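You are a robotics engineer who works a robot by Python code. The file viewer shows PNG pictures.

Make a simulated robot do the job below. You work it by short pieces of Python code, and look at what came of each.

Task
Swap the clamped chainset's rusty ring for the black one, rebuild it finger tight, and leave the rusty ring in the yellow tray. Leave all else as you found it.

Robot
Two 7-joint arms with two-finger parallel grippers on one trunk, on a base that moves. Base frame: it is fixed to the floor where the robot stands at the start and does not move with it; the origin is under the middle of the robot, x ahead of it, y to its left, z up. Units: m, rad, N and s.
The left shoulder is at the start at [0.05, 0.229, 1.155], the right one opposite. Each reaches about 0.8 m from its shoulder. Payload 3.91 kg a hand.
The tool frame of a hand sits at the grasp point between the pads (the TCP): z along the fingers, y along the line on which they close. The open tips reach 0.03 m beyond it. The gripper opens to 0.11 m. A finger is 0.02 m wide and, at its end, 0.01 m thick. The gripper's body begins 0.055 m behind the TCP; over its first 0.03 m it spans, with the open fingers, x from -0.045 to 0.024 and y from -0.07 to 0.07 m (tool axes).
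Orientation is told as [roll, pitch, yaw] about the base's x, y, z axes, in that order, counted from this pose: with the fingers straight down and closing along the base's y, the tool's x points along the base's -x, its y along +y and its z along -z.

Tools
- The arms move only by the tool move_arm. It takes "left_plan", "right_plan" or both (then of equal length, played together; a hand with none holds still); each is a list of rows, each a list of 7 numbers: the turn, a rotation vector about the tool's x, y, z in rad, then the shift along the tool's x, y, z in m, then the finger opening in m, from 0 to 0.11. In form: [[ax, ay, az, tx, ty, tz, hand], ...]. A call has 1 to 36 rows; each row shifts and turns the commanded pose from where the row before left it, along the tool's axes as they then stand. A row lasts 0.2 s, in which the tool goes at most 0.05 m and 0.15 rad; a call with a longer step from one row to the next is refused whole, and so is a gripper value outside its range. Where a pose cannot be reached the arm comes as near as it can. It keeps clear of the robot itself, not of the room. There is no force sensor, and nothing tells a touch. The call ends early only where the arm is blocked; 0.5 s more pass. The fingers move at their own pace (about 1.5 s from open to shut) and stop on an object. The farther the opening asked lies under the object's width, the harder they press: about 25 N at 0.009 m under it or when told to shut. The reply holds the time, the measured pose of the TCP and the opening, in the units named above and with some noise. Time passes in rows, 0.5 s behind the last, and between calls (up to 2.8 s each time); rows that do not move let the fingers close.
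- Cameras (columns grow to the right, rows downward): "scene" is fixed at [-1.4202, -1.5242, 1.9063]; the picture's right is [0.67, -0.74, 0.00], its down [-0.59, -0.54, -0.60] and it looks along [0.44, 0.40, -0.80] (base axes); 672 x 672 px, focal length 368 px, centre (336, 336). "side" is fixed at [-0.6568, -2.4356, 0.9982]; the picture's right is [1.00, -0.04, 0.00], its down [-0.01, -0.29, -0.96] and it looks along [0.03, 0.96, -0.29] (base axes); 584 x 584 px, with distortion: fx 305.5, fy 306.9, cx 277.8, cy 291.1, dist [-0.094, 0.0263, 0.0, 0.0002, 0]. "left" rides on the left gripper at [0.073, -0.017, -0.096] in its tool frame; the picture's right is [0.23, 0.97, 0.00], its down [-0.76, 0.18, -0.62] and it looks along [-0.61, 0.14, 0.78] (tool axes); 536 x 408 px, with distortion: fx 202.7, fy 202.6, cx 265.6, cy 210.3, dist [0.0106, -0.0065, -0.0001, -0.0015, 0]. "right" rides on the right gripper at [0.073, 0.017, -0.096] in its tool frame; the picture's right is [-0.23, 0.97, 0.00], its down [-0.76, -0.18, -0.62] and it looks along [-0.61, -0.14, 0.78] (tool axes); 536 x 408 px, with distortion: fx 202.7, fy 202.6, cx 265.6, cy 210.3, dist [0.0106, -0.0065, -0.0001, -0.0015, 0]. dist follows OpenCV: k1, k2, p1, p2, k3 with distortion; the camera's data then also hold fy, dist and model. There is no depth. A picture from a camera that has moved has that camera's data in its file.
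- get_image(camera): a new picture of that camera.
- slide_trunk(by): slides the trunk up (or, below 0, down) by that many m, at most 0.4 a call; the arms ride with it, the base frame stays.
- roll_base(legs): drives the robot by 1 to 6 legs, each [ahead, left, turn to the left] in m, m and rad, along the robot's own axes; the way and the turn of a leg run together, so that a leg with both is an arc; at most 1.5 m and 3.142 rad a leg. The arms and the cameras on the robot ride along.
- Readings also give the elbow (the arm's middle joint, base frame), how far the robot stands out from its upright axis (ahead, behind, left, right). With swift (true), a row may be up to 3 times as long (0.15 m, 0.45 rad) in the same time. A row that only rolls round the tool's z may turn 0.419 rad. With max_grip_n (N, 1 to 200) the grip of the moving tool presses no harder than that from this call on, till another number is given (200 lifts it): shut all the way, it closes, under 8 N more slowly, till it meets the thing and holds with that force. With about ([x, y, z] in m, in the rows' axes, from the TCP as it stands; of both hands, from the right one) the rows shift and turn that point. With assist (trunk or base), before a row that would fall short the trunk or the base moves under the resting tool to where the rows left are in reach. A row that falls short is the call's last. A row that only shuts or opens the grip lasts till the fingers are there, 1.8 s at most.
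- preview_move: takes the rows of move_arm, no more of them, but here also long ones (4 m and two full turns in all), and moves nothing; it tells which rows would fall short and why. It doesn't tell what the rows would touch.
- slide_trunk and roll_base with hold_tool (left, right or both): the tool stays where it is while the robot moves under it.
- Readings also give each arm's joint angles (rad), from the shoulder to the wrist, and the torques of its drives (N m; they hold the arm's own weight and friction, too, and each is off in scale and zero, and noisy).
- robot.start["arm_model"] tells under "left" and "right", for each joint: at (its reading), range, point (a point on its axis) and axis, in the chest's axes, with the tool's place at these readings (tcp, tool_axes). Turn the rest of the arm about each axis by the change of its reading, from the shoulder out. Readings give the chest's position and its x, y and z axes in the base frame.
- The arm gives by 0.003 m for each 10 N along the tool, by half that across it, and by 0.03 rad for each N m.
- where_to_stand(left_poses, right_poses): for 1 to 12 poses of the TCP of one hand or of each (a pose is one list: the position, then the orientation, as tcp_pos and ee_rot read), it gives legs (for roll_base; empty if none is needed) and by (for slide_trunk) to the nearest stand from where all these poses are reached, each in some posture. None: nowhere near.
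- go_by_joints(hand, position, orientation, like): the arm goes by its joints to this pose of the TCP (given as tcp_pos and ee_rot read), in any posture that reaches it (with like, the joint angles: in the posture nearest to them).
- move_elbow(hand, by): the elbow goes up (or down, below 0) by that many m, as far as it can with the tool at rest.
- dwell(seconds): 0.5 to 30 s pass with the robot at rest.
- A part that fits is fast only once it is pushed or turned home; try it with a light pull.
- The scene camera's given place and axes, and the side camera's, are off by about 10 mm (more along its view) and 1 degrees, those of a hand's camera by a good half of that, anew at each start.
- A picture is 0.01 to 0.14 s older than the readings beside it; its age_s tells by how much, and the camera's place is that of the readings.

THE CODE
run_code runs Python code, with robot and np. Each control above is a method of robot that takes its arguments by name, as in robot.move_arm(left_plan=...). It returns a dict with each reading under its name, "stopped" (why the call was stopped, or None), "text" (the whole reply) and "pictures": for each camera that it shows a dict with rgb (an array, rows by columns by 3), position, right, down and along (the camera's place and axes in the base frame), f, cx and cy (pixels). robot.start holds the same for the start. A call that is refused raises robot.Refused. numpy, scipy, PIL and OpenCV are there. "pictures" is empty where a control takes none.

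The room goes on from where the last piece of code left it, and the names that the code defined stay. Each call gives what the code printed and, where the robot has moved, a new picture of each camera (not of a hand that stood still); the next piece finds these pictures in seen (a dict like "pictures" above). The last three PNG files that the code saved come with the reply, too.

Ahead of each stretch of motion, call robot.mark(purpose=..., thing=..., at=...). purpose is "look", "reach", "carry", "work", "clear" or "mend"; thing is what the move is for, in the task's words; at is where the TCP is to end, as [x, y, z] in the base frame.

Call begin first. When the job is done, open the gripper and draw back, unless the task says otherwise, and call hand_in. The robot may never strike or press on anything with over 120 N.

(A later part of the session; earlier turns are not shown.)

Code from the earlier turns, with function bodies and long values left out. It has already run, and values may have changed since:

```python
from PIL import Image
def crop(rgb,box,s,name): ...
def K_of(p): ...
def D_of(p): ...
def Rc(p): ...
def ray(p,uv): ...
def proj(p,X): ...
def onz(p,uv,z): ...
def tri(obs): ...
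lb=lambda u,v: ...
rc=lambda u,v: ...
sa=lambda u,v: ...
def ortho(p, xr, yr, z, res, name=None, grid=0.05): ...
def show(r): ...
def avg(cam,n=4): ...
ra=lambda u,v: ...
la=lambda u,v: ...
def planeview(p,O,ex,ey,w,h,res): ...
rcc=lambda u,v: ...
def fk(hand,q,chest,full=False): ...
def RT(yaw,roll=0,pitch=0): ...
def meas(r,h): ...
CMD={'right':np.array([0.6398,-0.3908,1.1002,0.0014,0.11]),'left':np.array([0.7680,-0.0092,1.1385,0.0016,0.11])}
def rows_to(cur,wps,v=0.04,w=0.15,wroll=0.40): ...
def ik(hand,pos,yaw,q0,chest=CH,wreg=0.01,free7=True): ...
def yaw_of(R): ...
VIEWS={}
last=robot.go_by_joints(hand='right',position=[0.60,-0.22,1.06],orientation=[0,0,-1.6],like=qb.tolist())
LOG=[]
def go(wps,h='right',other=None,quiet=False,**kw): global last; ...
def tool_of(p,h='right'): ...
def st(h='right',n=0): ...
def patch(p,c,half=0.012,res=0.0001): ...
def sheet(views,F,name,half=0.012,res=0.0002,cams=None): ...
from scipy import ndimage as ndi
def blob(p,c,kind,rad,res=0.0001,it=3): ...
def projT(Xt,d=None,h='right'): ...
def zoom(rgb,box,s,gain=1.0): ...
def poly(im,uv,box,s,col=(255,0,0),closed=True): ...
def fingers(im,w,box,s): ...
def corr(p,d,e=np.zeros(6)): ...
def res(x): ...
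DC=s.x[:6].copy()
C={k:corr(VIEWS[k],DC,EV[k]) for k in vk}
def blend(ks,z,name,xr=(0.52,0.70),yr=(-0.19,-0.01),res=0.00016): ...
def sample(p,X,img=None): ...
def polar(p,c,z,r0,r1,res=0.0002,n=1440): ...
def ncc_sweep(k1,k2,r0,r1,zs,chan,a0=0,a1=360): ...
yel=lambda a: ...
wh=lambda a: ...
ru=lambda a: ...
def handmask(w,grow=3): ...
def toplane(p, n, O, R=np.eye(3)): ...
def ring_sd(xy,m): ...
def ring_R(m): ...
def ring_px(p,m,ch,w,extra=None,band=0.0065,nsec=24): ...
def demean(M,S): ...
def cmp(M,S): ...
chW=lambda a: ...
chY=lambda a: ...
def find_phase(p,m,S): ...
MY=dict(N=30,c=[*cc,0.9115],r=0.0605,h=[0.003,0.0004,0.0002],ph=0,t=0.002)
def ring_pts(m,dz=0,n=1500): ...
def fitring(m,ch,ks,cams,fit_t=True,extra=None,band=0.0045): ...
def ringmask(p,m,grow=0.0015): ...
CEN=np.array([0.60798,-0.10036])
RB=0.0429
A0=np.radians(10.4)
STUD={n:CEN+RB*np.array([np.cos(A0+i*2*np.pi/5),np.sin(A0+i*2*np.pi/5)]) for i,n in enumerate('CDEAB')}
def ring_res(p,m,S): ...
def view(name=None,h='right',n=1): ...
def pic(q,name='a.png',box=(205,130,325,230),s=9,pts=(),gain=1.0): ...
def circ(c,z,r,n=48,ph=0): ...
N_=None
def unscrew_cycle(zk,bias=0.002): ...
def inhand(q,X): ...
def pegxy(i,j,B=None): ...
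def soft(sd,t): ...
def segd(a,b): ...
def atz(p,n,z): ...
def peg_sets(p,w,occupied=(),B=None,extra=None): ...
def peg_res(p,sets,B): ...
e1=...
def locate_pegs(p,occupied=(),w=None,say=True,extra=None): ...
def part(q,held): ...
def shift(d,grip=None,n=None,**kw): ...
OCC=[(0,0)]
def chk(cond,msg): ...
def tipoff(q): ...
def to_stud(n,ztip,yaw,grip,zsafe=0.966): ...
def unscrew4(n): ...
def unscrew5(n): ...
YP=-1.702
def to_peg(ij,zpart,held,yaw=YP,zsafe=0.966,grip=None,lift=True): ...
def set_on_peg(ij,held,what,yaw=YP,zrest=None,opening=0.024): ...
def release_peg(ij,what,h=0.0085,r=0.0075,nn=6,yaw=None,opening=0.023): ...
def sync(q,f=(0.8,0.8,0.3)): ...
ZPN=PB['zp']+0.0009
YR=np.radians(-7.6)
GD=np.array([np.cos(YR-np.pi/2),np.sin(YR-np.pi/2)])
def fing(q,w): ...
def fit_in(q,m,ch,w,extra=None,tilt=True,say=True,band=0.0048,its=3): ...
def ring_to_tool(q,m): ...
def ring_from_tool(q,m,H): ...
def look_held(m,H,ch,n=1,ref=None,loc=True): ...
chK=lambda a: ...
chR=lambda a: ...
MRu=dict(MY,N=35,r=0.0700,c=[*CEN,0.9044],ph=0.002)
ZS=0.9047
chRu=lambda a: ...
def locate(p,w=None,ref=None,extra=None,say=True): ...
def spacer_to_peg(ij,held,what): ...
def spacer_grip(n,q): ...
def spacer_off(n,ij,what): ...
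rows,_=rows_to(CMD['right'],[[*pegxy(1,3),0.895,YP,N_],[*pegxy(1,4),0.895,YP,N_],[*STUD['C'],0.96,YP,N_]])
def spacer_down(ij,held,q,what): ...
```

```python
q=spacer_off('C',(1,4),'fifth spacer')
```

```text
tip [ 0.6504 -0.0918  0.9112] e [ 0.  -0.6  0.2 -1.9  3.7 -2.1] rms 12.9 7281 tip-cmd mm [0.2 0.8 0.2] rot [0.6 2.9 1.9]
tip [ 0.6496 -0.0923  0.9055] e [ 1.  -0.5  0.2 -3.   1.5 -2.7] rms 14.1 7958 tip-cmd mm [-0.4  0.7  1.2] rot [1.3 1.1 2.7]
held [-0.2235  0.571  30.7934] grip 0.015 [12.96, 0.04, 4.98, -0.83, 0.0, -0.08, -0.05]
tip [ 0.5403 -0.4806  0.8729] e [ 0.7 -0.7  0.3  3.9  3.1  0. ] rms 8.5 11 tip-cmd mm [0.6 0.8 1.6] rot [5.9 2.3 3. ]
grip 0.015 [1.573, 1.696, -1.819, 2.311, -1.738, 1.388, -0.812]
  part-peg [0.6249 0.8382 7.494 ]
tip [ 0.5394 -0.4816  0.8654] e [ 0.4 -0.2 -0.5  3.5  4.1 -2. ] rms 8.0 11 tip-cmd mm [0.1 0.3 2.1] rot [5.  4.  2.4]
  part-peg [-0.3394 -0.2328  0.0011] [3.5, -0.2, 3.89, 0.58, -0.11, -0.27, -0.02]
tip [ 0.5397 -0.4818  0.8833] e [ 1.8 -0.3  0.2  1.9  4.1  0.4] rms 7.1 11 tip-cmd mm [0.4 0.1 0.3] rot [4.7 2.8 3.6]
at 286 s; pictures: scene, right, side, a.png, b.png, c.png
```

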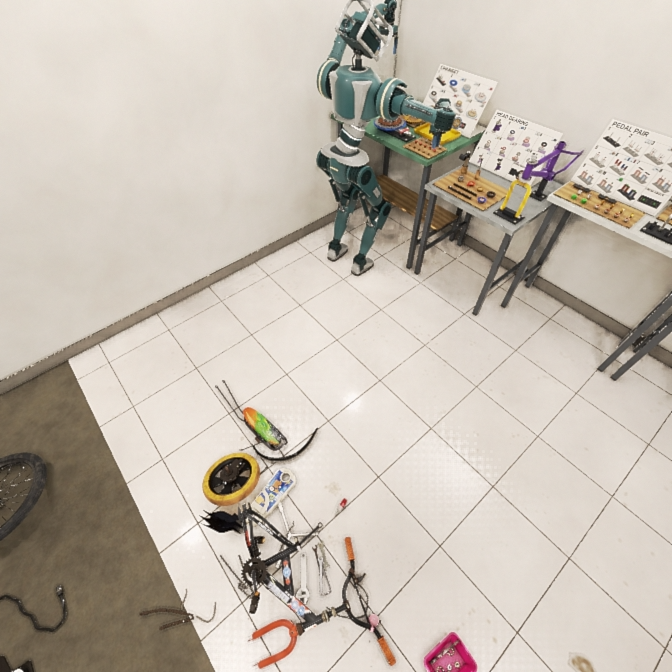

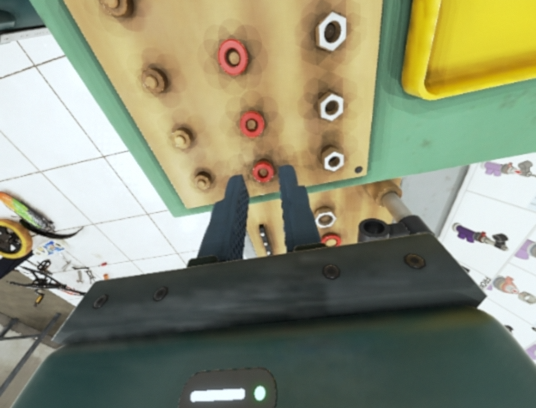

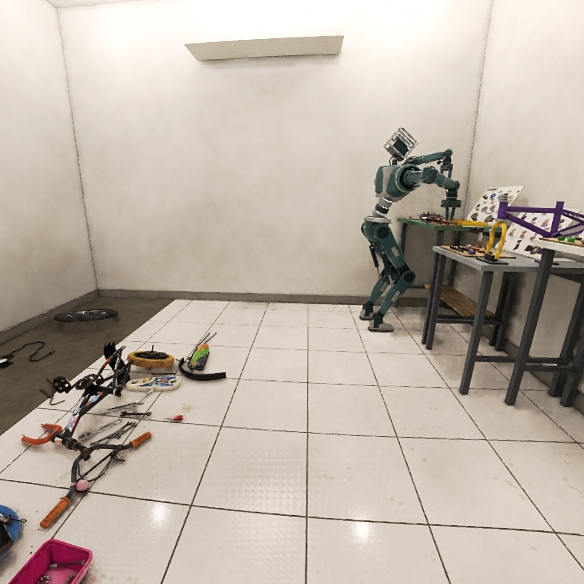

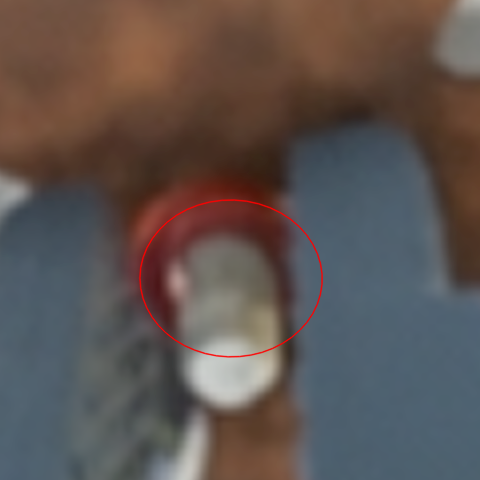

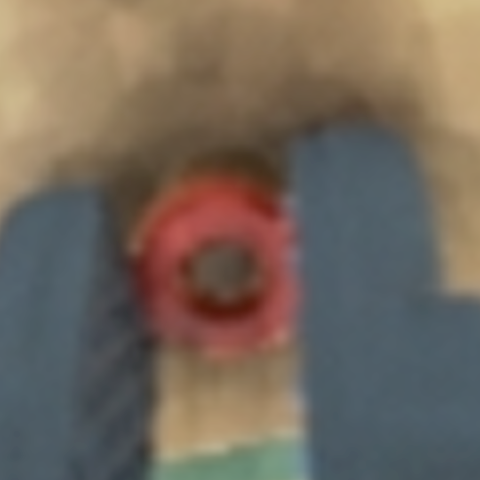

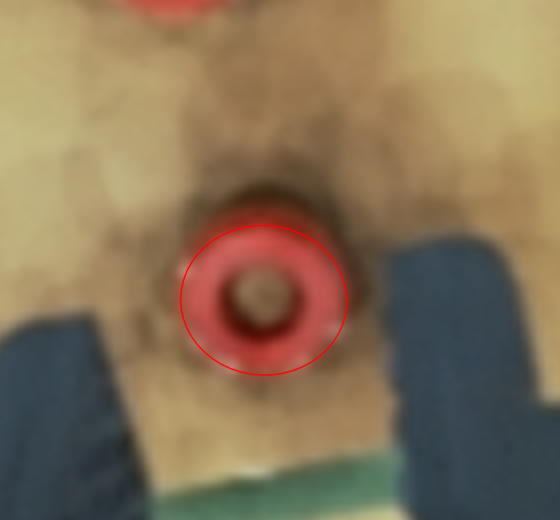

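```python
STUD['R']=CEN+0.05285*GD
robot.mark(purpose='reach',thing='rusty ring',at=[*STUD['R'],0.930])
to_stud('R',0.9085,YR,0.047)
q=locate(view(n=2));mR=fit_in(q,MRu,chRu,0.047,tilt=False)
pic(q,'a.png',box=(190,100,420,260),s=5,pts=[circ(CEN,0.9047,0.0337),ring_pts(mR),circ(CEN,0.9007,0.0152)]+[circ(STUD[n],0.9228,0.003) for n in 'ABCDE']);
print(q['tip'][:2]-STUD['R'])
```

```text
tip [ 0.6017 -0.1526  0.9078] e [-0.2  0.2 -1.2 -2.6 -2.  -2.2] rms 11.9 7826 tip-cmd mm [ 0.7  0.2 -0.7] rot [-1.7  2.8  1.5]
ring c [ 0.6078 -0.1002  0.9042] ph deg 0.3 tilt mrad [ 5.3 -6.1] rms 40.4
[0.0007 0.0002]
at 290 s; pictures: scene, right, side, a.png
```

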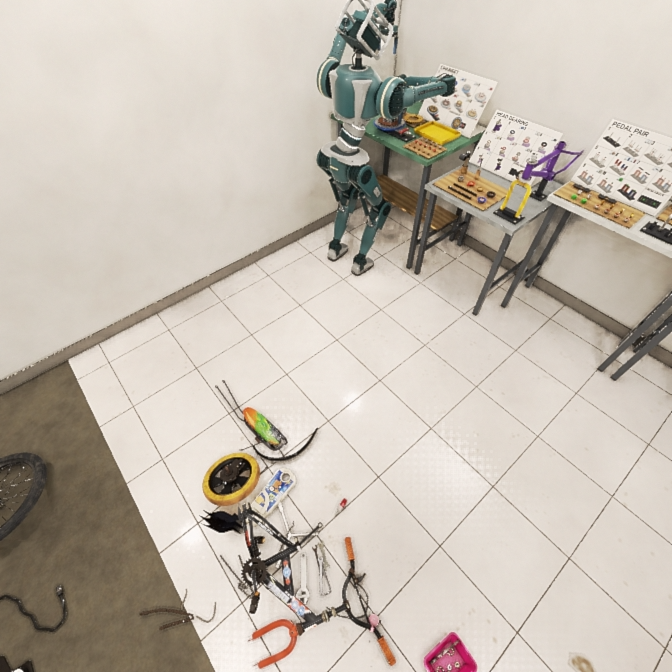

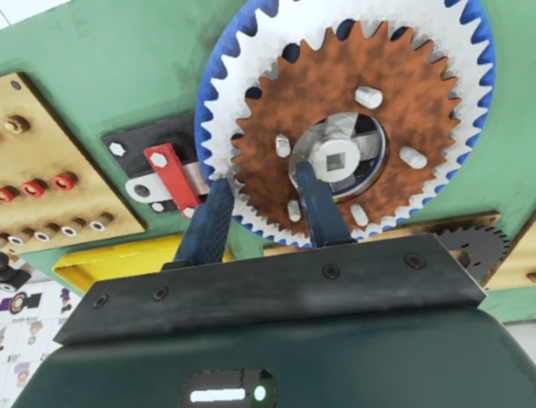

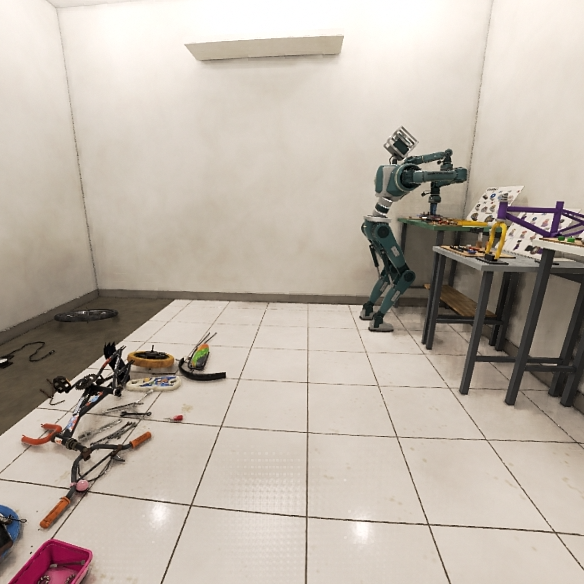

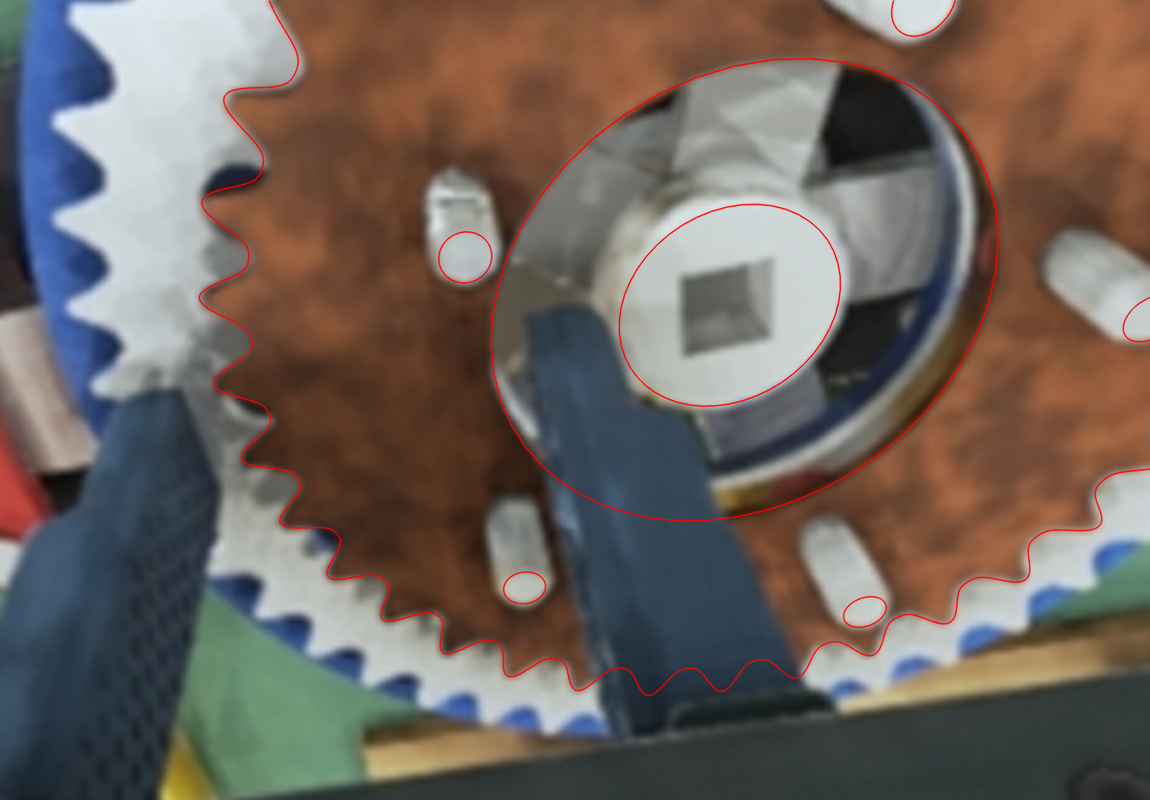

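```python
d=np.r_[STUD['R'],0.8998]-q['tip'];d[:2]*=0.7
c=CMD['right']
go([[*(c[:3]+d),N_,0.046,{'n':2}],[N_,N_,N_,N_,0.0,{'n':1}]])
chRu=lambda a:np.clip((a[...,0]-a[...,2])/(a[...,0]+a[...,2]+20),0,0.3)*400
q=locate(view(n=2));mR=fit_in(q,MRu,chRu,last['right_grip_width'])
HR=ring_to_tool(q,mR);QR=q
chk(abs(last['right_grip_width']-0.0413)<0.0015,'grip')
OCCL=[]
robot.mark(purpose='carry',thing='rusty ring to the yellow tray',at=[0.74,-0.41,0.885])
shift([0,0,0.007],n=3)
q,mR,HR=look_held(MRu,HR,chRu)
```

```text
t 291.4 rows 3 cmd [ 0.6005 -0.1529  0.9305 -0.1326  0.    ] grip 0.0417 tcp [0.5996, -0.153, 0.9299] [0.002, 0.003, -0.132] 
   q [1.614, 0.466, -1.742, 2.086, -1.611, 1.417, -1.388] tau [12.13, 0.01, 5.23, -0.06, 0.06, -0.02, -0.1]
tip [ 0.6006 -0.1526  0.8993] e [ 0.5 -0.6  0.  -3.1 -1.8 -2.3] rms 13.6 8216 tip-cmd mm [ 0.1  0.3 -1.3] rot [-1.4  1.2 -1.2]
ring c [ 0.6078 -0.1003  0.9036] ph deg 0.98 tilt mrad [ 9.5 -0.9] rms 13.5
t 292.4 rows 3 cmd [ 0.6005 -0.1529  0.9375 -0.1326  0.    ] grip 0.0417 tcp [0.5997, -0.1518, 0.9372] [-0.002, 0.002, -0.136] 
   q [1.627, 0.464, -1.731, 2.087, -1.592, 1.431, -1.386] tau [13.5, -0.72, 5.94, -0.23, 0.07, -0.04, -0.06]
tip [ 0.6004 -0.1526  0.9061] e [ 0.7 -0.3 -0.8 -3.1 -2.2 -1. ] rms 13.0 7325 tip-cmd mm [-0.   0.3 -1.4] rot [-5.7  2.6 -2.7]
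ring c [ 0.6077 -0.1003  0.9103] ph deg 0.86 tilt mrad [4.3 2.5] rms 10.8 slip mm [ 0.04 -0.04 -0.01]
at 292 s; pictures: scene, right, side
```

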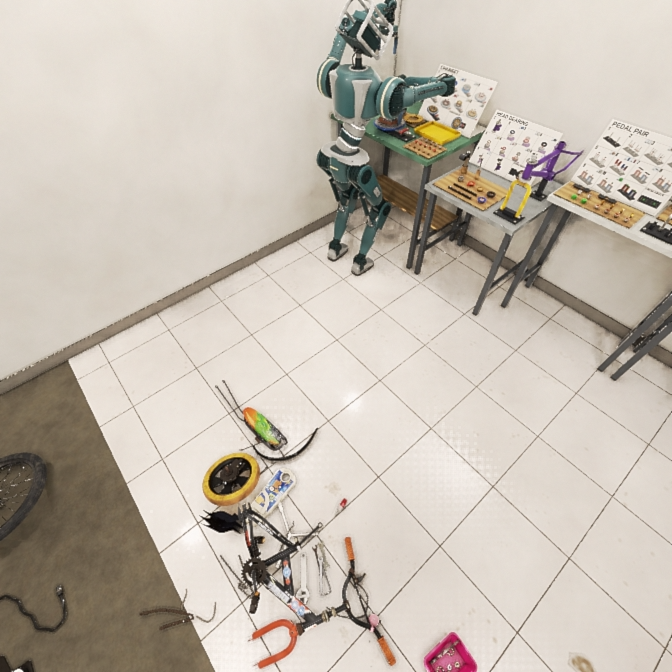

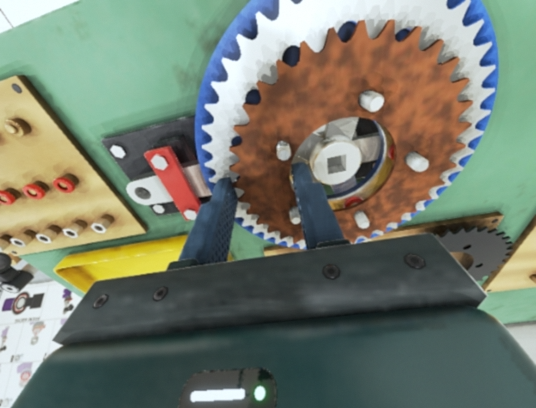

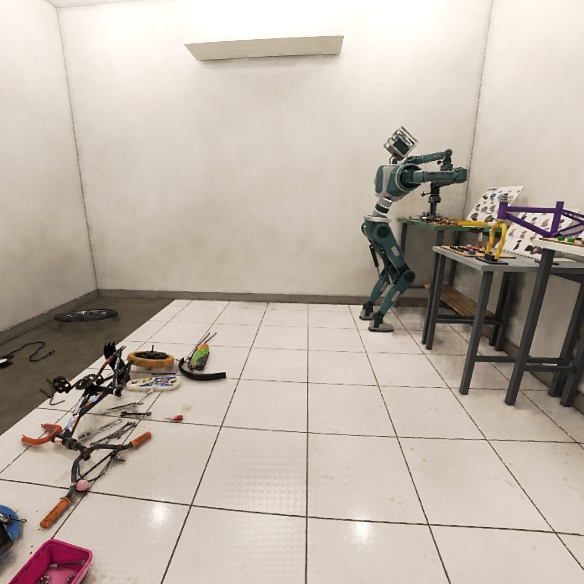

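```python
C['Yr']=corr(VIEWS['Yrack'],DC);C['P1']=corr(VIEWS['P1'],DC,e1)
ims=[ortho(C[k],(0.62,0.87),(-0.51,-0.22),z,0.00065,None,0.02) for z in(0.872,0.853) for k in('R1','R2','Yr')]
Image.fromarray(np.vstack([np.hstack(ims[:3]),np.hstack(ims[3:])])).save('a.png')
```

```text
at 292 s; pictures: a.png
```

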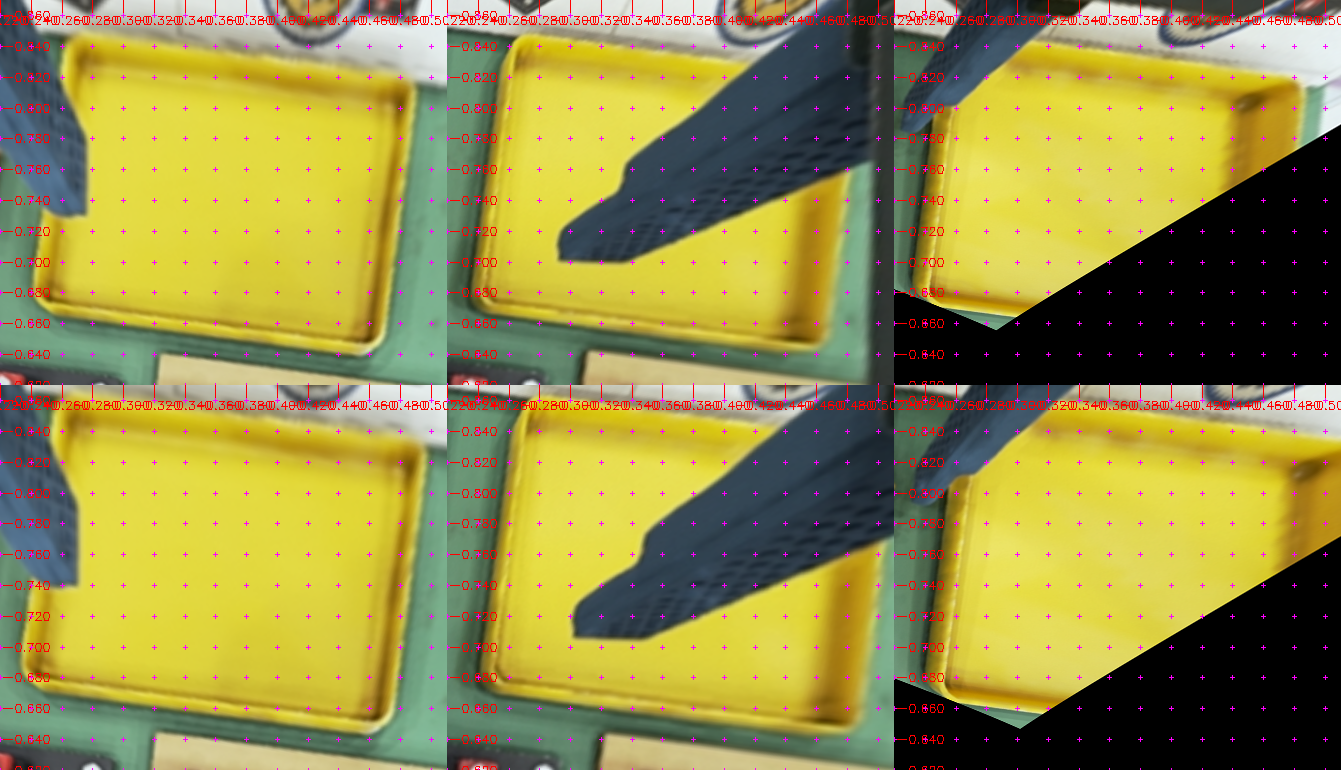

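```python
TR=np.array([0.7455,-0.355])
off_=np.array(mR['c'])-CMD['right'][:3]
t_=np.r_[TR,0.8815]-off_;print(t_)
go([[N_,N_,0.954,N_,N_,{'n':4}],[N_,N_,0.966,N_,N_,{'n':1}],[0.612,-0.175,0.970,N_,N_,{'n':1}],[t_[0]-0.02,t_[1]+0.035,0.960,N_,N_,{'v':0.04}],[t_[0],t_[1],0.932,N_,N_,{'n':2}],[*t_,N_,N_,{'n':3}]])
q,mR,HR=look_held(MRu,HR,lambda a:-a[...,1],loc=False,n=2)
ortho(q,(0.62,0.87),(-0.51,-0.22),0.874,0.0003,'a.png',0.02);
```

```text
[ 0.7382 -0.4075  0.9088]
t 296.8 rows 17 cmd [ 0.7382 -0.4075  0.9088 -0.1326  0.    ] grip 0.0417 tcp [0.7372, -0.4051, 0.9087] [-0.002, 0.002, -0.133] 
   q [1.588, 0.99, -1.772, 1.674, -1.581, 1.389, -2.323] tau [14.46, 0.51, 6.63, -0.18, 0.09, 0.02, 0.0]
ring c [ 0.7439 -0.3542  0.8834] ph deg 0.89 tilt mrad [-3.5  2.2] rms 18.0 slip mm [ 0.91 -0.55 -1.27]
at 297 s; pictures: scene, right, side, a.png
```

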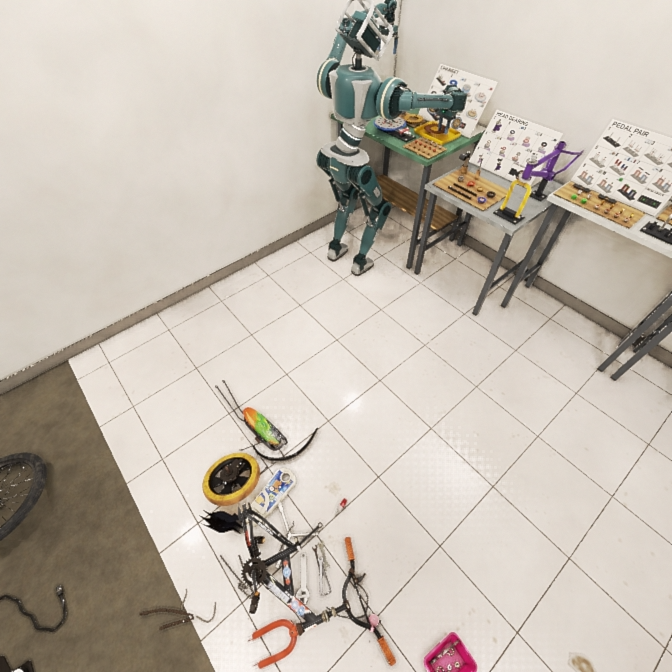

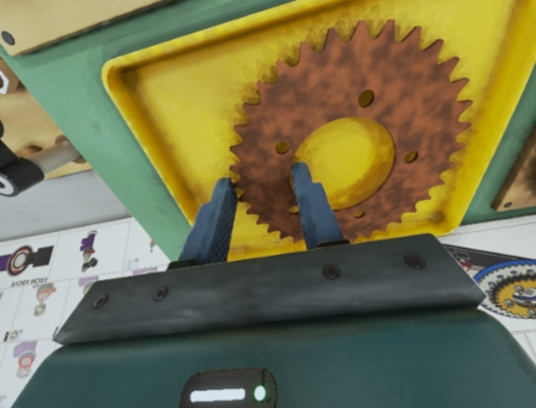

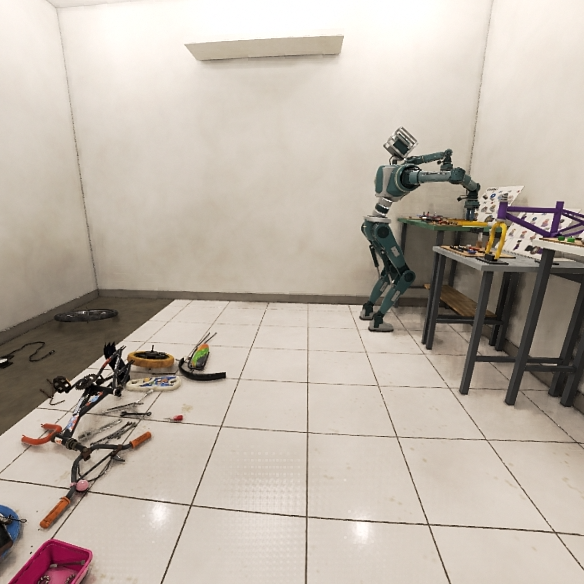

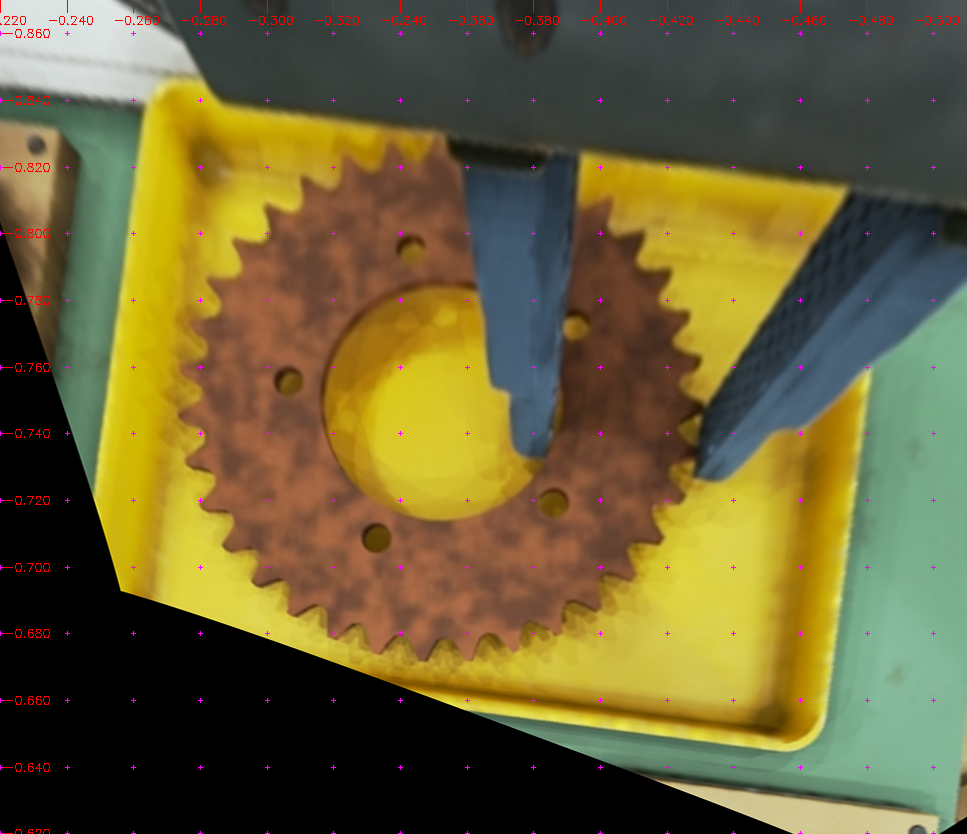

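```python
print(q['tcp'])
go([[0.7390,-0.4085,0.892,N_,N_,{'n':2}],[N_,N_,0.8845,N_,N_,{'n':3}]])
q=corr(view(n=2),DC);print(q['tcp'])
pic(q,'a.png',box=(180,0,536,260),s=3.5);
```

```text
[ 0.7378 -0.406   0.9079]
t 298.3 rows 5 cmd [ 0.739  -0.4085  0.8845 -0.1326  0.    ] grip 0.0417 tcp [0.7377, -0.4073, 0.8847] [-0.002, 0.002, -0.133] 
   q [1.541, 0.979, -1.784, 1.651, -1.607, 1.339, -2.328] tau [13.93, -0.62, 6.59, -0.45, 0.19, -0.07, -0.1]
[ 0.7389 -0.4073  0.885 ]
at 298 s; pictures: scene, right, side, a.png
```

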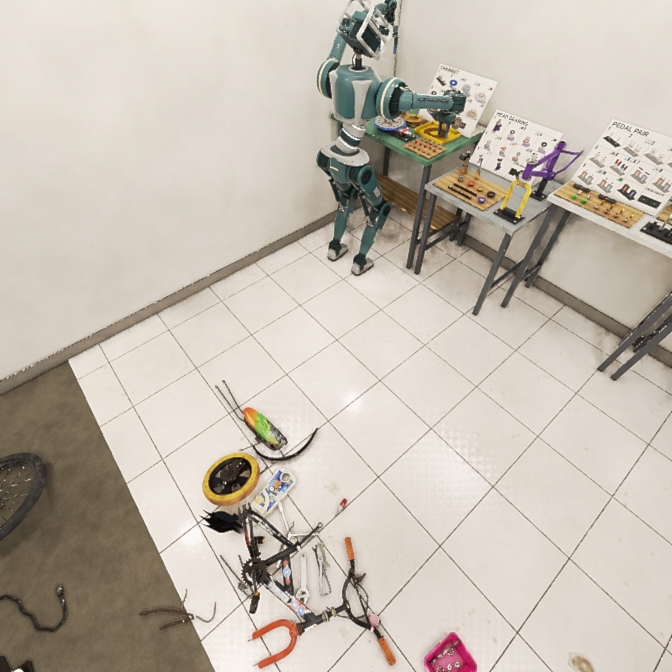

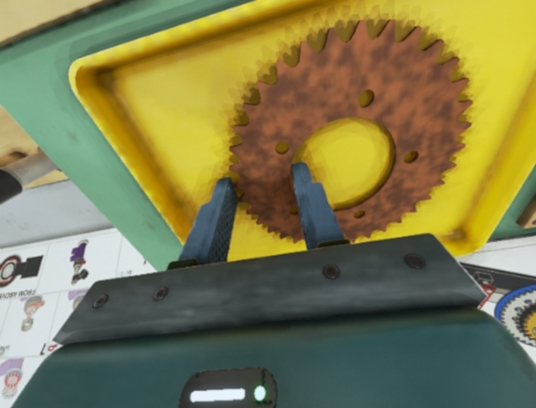

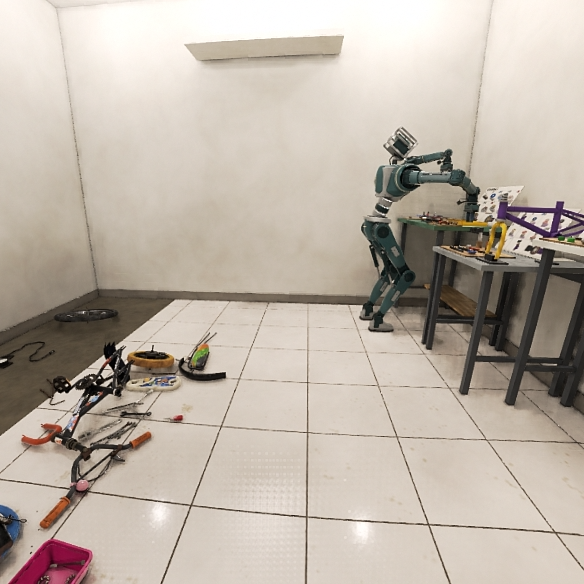

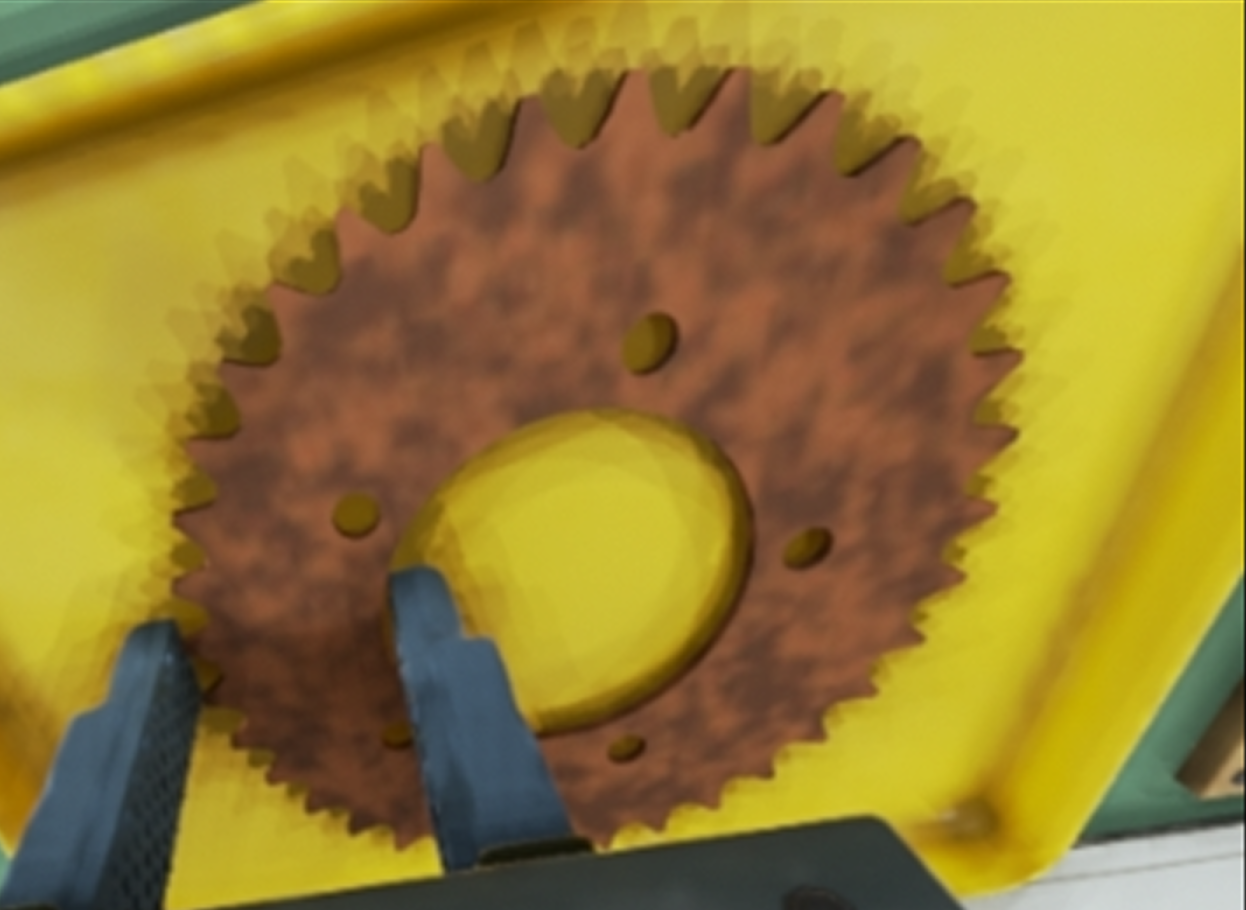

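```python
go([[N_,N_,0.8820,N_,N_,{'n':2}]])
robot.mark(purpose='clear',thing='rusty ring in the yellow tray',at=[0.739,-0.408,0.915])
go([[N_,N_,N_,N_,0.050,{'n':1}],[N_,N_,0.892,N_,N_,{'n':1}],[N_,N_,0.917,N_,N_,{'n':1}]])
q=corr(view(n=2),DC);print(q['tcp']);mRt=fit_in(q,dict(mR,c=[0.745,-0.355,0.856]),lambda a:-a[...,1],0.05)
```

```text
t 298.9 rows 2 cmd [ 0.739  -0.4085  0.882  -0.1326  0.    ] grip 0.0417 tcp [0.7374, -0.4076, 0.8834] [-0.002, 0.002, -0.133] 
   q [1.538, 0.976, -1.784, 1.646, -1.607, 1.337, -2.332] tau [12.22, -0.32, 6.03, -0.31, 0.09, -0.39, -0.08]
t 300.2 rows 3 cmd [ 0.739  -0.4085  0.917  -0.1326  0.05  ] grip 0.0496 tcp [0.7391, -0.4086, 0.9189] [-0.001, 0.0, -0.133] 
   q [1.595, 0.993, -1.747, 1.667, -1.573, 1.415, -2.337] tau [13.27, -0.03, 6.01, -0.19, 0.17, 0.1, 0.01]
[ 0.7403 -0.4093  0.9177]
ring c [ 0.7453 -0.3567  0.8553] ph deg 1.13 tilt mrad [ 8.8 -4. ] rms 18.9
at 300 s; pictures: scene, right, side
```

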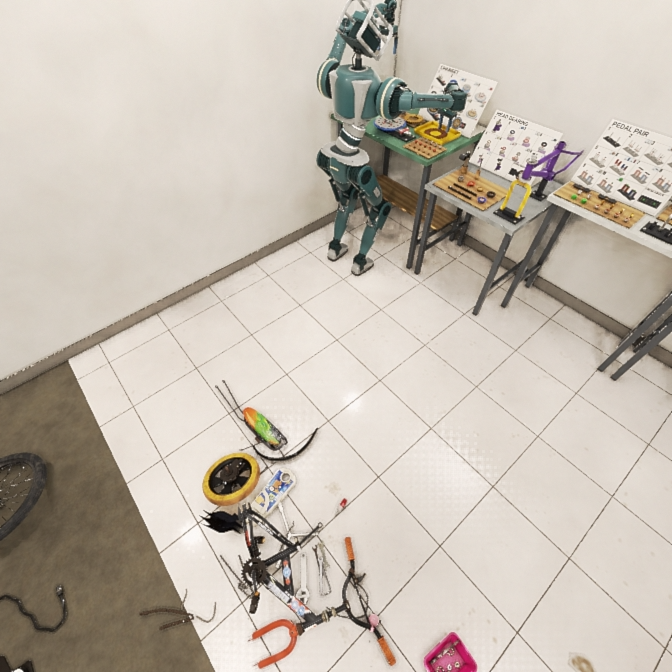

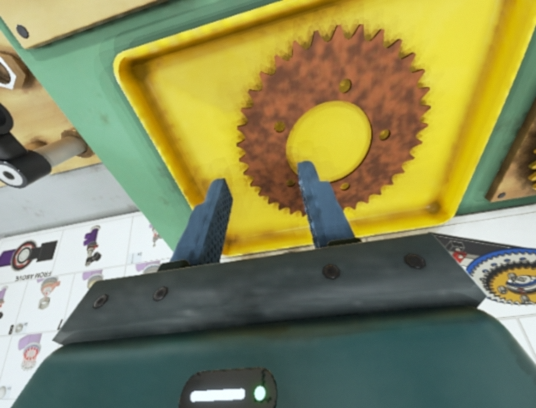

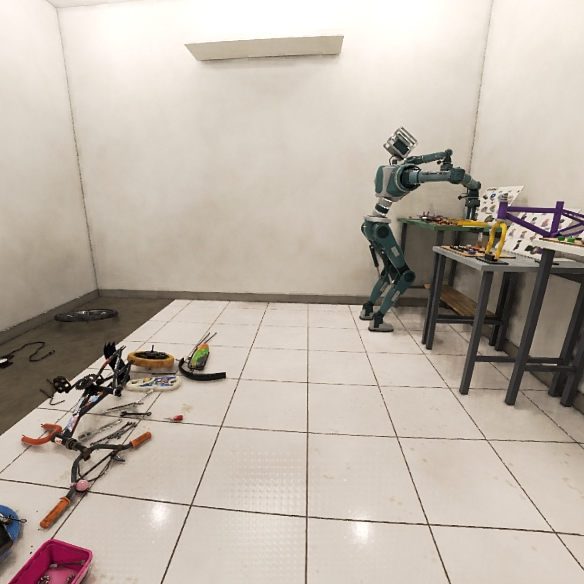

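```python
YK=np.radians(-9.75);GK=np.array([np.cos(YK-np.pi/2),np.sin(YK-np.pi/2)])
gk=np.array([0.8187,0.0099])+0.05285*GK
wp=[[0.748,-0.37,0.932,N_,N_,{'n':1}],[gk[0]-0.005,gk[1]-0.025,0.932,YK,0.050,{'v':0.04}],[*gk,0.920,YK,0.050,{'n':1}],[*gk,0.909,YK,0.050,{'n':2}]]
pv=robot.preview_move(right_plan=rows_to(CMD['right'],wp+[[N_,N_,0.898,N_,N_]])[0])['text'];print(pv)
chk(pv.startswith('every'),'reach')
robot.mark(purpose='reach',thing='black ring',at=[*gk,0.899])
go(wp)
q=corr(view('K0',n=3),DC);print(q['tcp'])
pic(q,'a.png',box=(180,0,536,260),s=3.5,gain=1.4);
ortho(q,(0.73,0.91),(-0.09,0.10),0.8731,0.0002,'b.png',0.02);
```

```text
every row is in reach
t 303.0 rows 12 cmd [ 0.8097 -0.0422  0.909  -0.1702  0.05  ] grip 0.0496 tcp [0.8076, -0.039, 0.9102] [0.002, 0.0, -0.17] 
   q [1.522, -0.136, -1.709, 0.791, -1.513, 1.443, -2.046] tau [17.53, -0.03, 3.87, -0.35, -0.01, -0.06, 0.03]
[ 0.8082 -0.0401  0.9094]
at 303 s; pictures: scene, right, side, a.png, b.png
```

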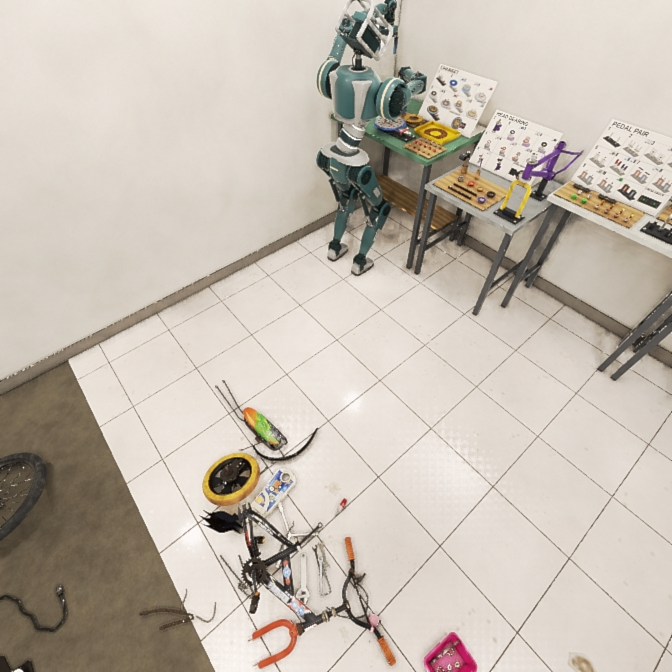

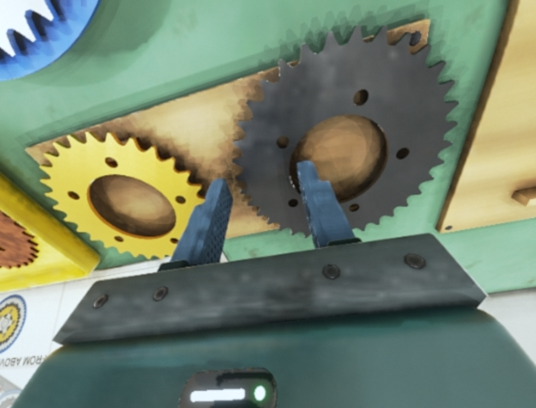

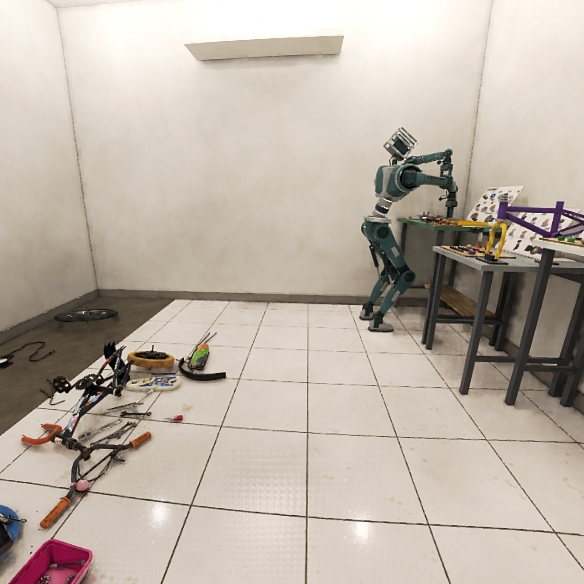

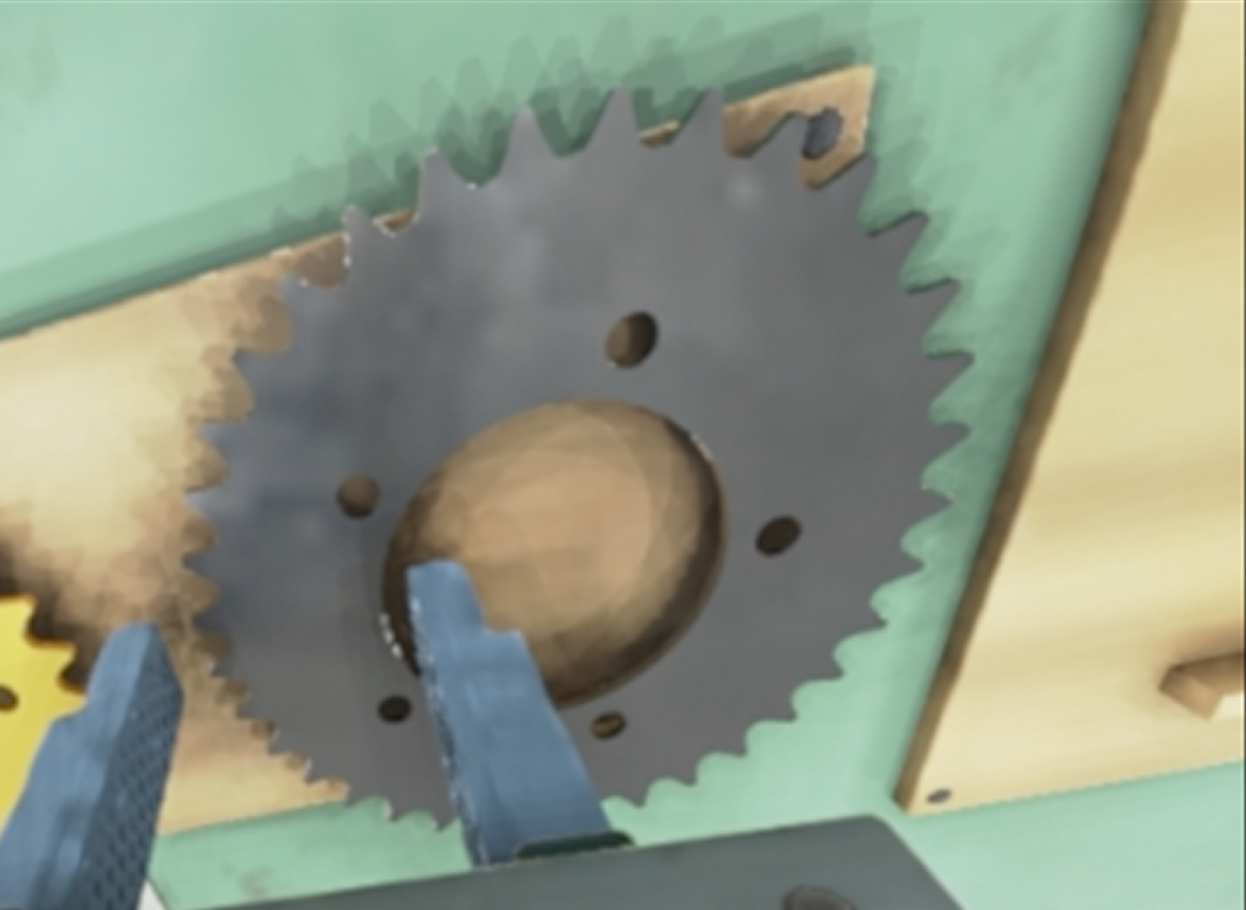

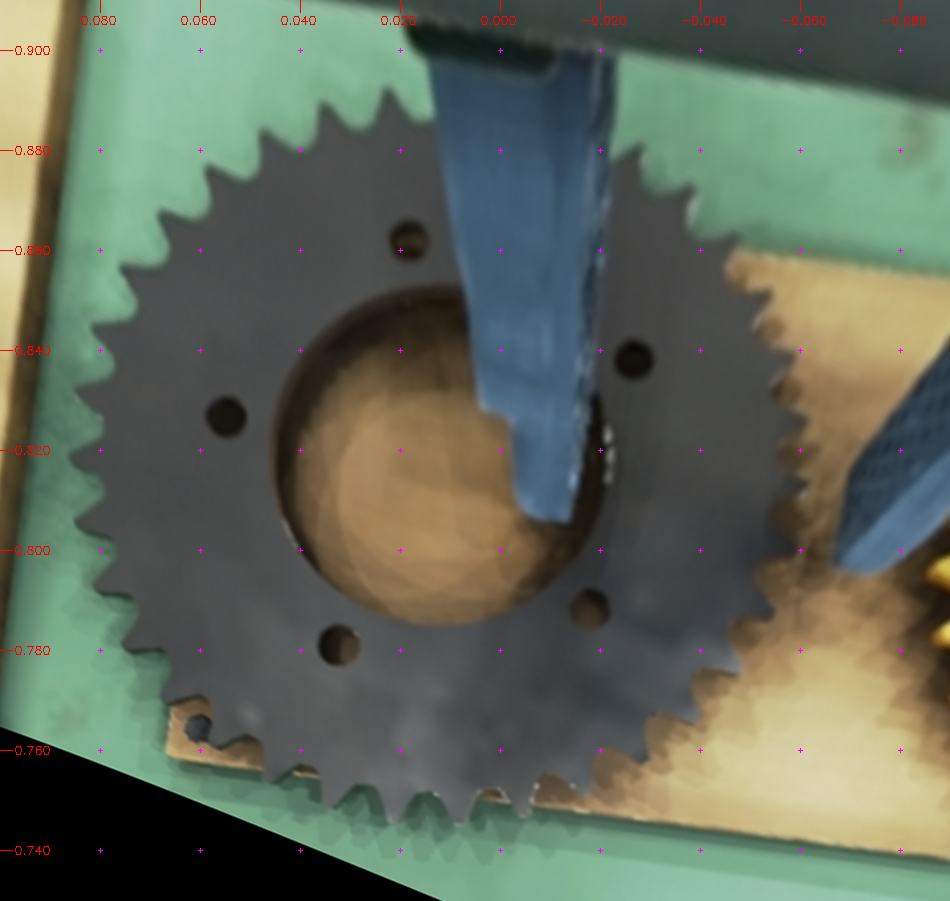

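```python
def cmp(M,S):
    M=demean(M,S);n=S['nsec'];mm=np.bincount(S['sec'],M*M,n)+1e-3
    if 'I3' in S:
        out=[]
        for I in S['I3']:
            I=demean(I,S);out.append(I-(np.bincount(S['sec'],M*I,n)/mm)[S['sec']]*M)
        return np.concatenate(out)
    I=demean(S['I'],S)
    return I-np.maximum(np.bincount(S['sec'],M*I,n)/mm,0)[S['sec']]*M
_ring_px0=ring_px
def ring_px(p,m,ch,w,extra=None,band=0.0065,nsec=24):
    if ch is not None: return _ring_px0(p,m,ch,w,extra,band,nsec)
    S=_ring_px0(p,m,lambda a:a[...,0],w,extra,band,35);a=p['rgb'].astype(float).reshape(-1,3)[S['idx']]
    S['I3']=[a.mean(1),(a[:,0]-a[:,2])*1.5,(a[:,1]-a[:,2])*1.5];return S
def holes(q,m,ph_h,w,rad=0.0043,say=True):
    # centres of the bolt holes, in the ring's own plane
    R=ring_R(m);out=[];hm=handmask(w,1);res=0.0002;a=np.arange(-0.008,0.008,res);U,V=np.meshgrid(a,a,indexing='ij')
    for k in range(5):
        an=m['ph']+ph_h+k*2*np.pi/5;c=RB*np.array([np.cos(an),np.sin(an)])
        X=np.array(m['c'])+np.stack([c[0]+U,c[1]+V,np.full_like(U,0.0002)],-1)@R.T
        uv=proj(q,X.reshape(-1,3)).round().astype(int)
        if uv.min()<0 or hm[uv[:,1],uv[:,0]][np.hypot(U,V).ravel()<0.006].any(): continue
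        im=sample(q,X);rr=np.hypot(U,V);bg=np.median(im[(rr>0.006)&(rr<0.0075)],0);dev=np.linalg.norm(im-bg,axis=2)
        best=None
        G=np.hypot(*np.gradient(ndi.gaussian_filter(dev,1)))
        th=np.linspace(0,2*np.pi,72,endpoint=False)
        def sc(x): return -np.sqrt(ndi.map_coordinates(G,[(x[0]+x[2]*np.cos(th)+0.008)/res,(x[1]+x[2]*np.sin(th)+0.008)/res],order=1)).mean()
        from scipy.optimize import minimize
        s=minimize(lambda x:sc(x*1e-3),[0,0,4.2],method='Nelder-Mead',options=dict(initial_simplex=[[0,0,4.2],[.5,0,4.2],[0,.5,4.2],[0,0,4.6]]))
        out.append((k,s.x))
        if say: print('  hole',k,'off mm',np.round(s.x[:2],2),'r',round(s.x[2],2))
    return out
MK0=dict(MY,N=35,r=0.0700,c=[0.8192,0.0120,0.8731],ph=np.radians(-2.2))
mK=fit_in(q,MK0,None,0.05)
PHH=A0-MRu['ph']
holes(q,mK,PHH,0.05)
def hole_pts(m,ph_h,r=0.0043):
    R=ring_R(m);return [np.array(m['c'])+circ(RB*np.array([np.cos(m['ph']+ph_h+k*2*np.pi/5),np.sin(m['ph']+ph_h+k*2*np.pi/5)]),0.0002,r)@R.T for k in range(5)]
pic(q,'a.png',box=(200,10,470,250),s=4.5,gain=1.4,pts=[ring_pts(mK)]+hole_pts(mK,PHH));
```

```text
ring c [0.8186 0.012  0.8737] ph deg -2.13 tilt mrad [2.1 2.5] rms 11.0
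  hole 1 off mm [0.13 0.03] r 3.97
  hole 2 off mm [0.01 0.03] r 4.01
  hole 3 off mm [ 0.18 -0.02] r 3.95
  hole 4 off mm [-0.03 -0.16] r 3.89
at 303 s; pictures: a.png
```

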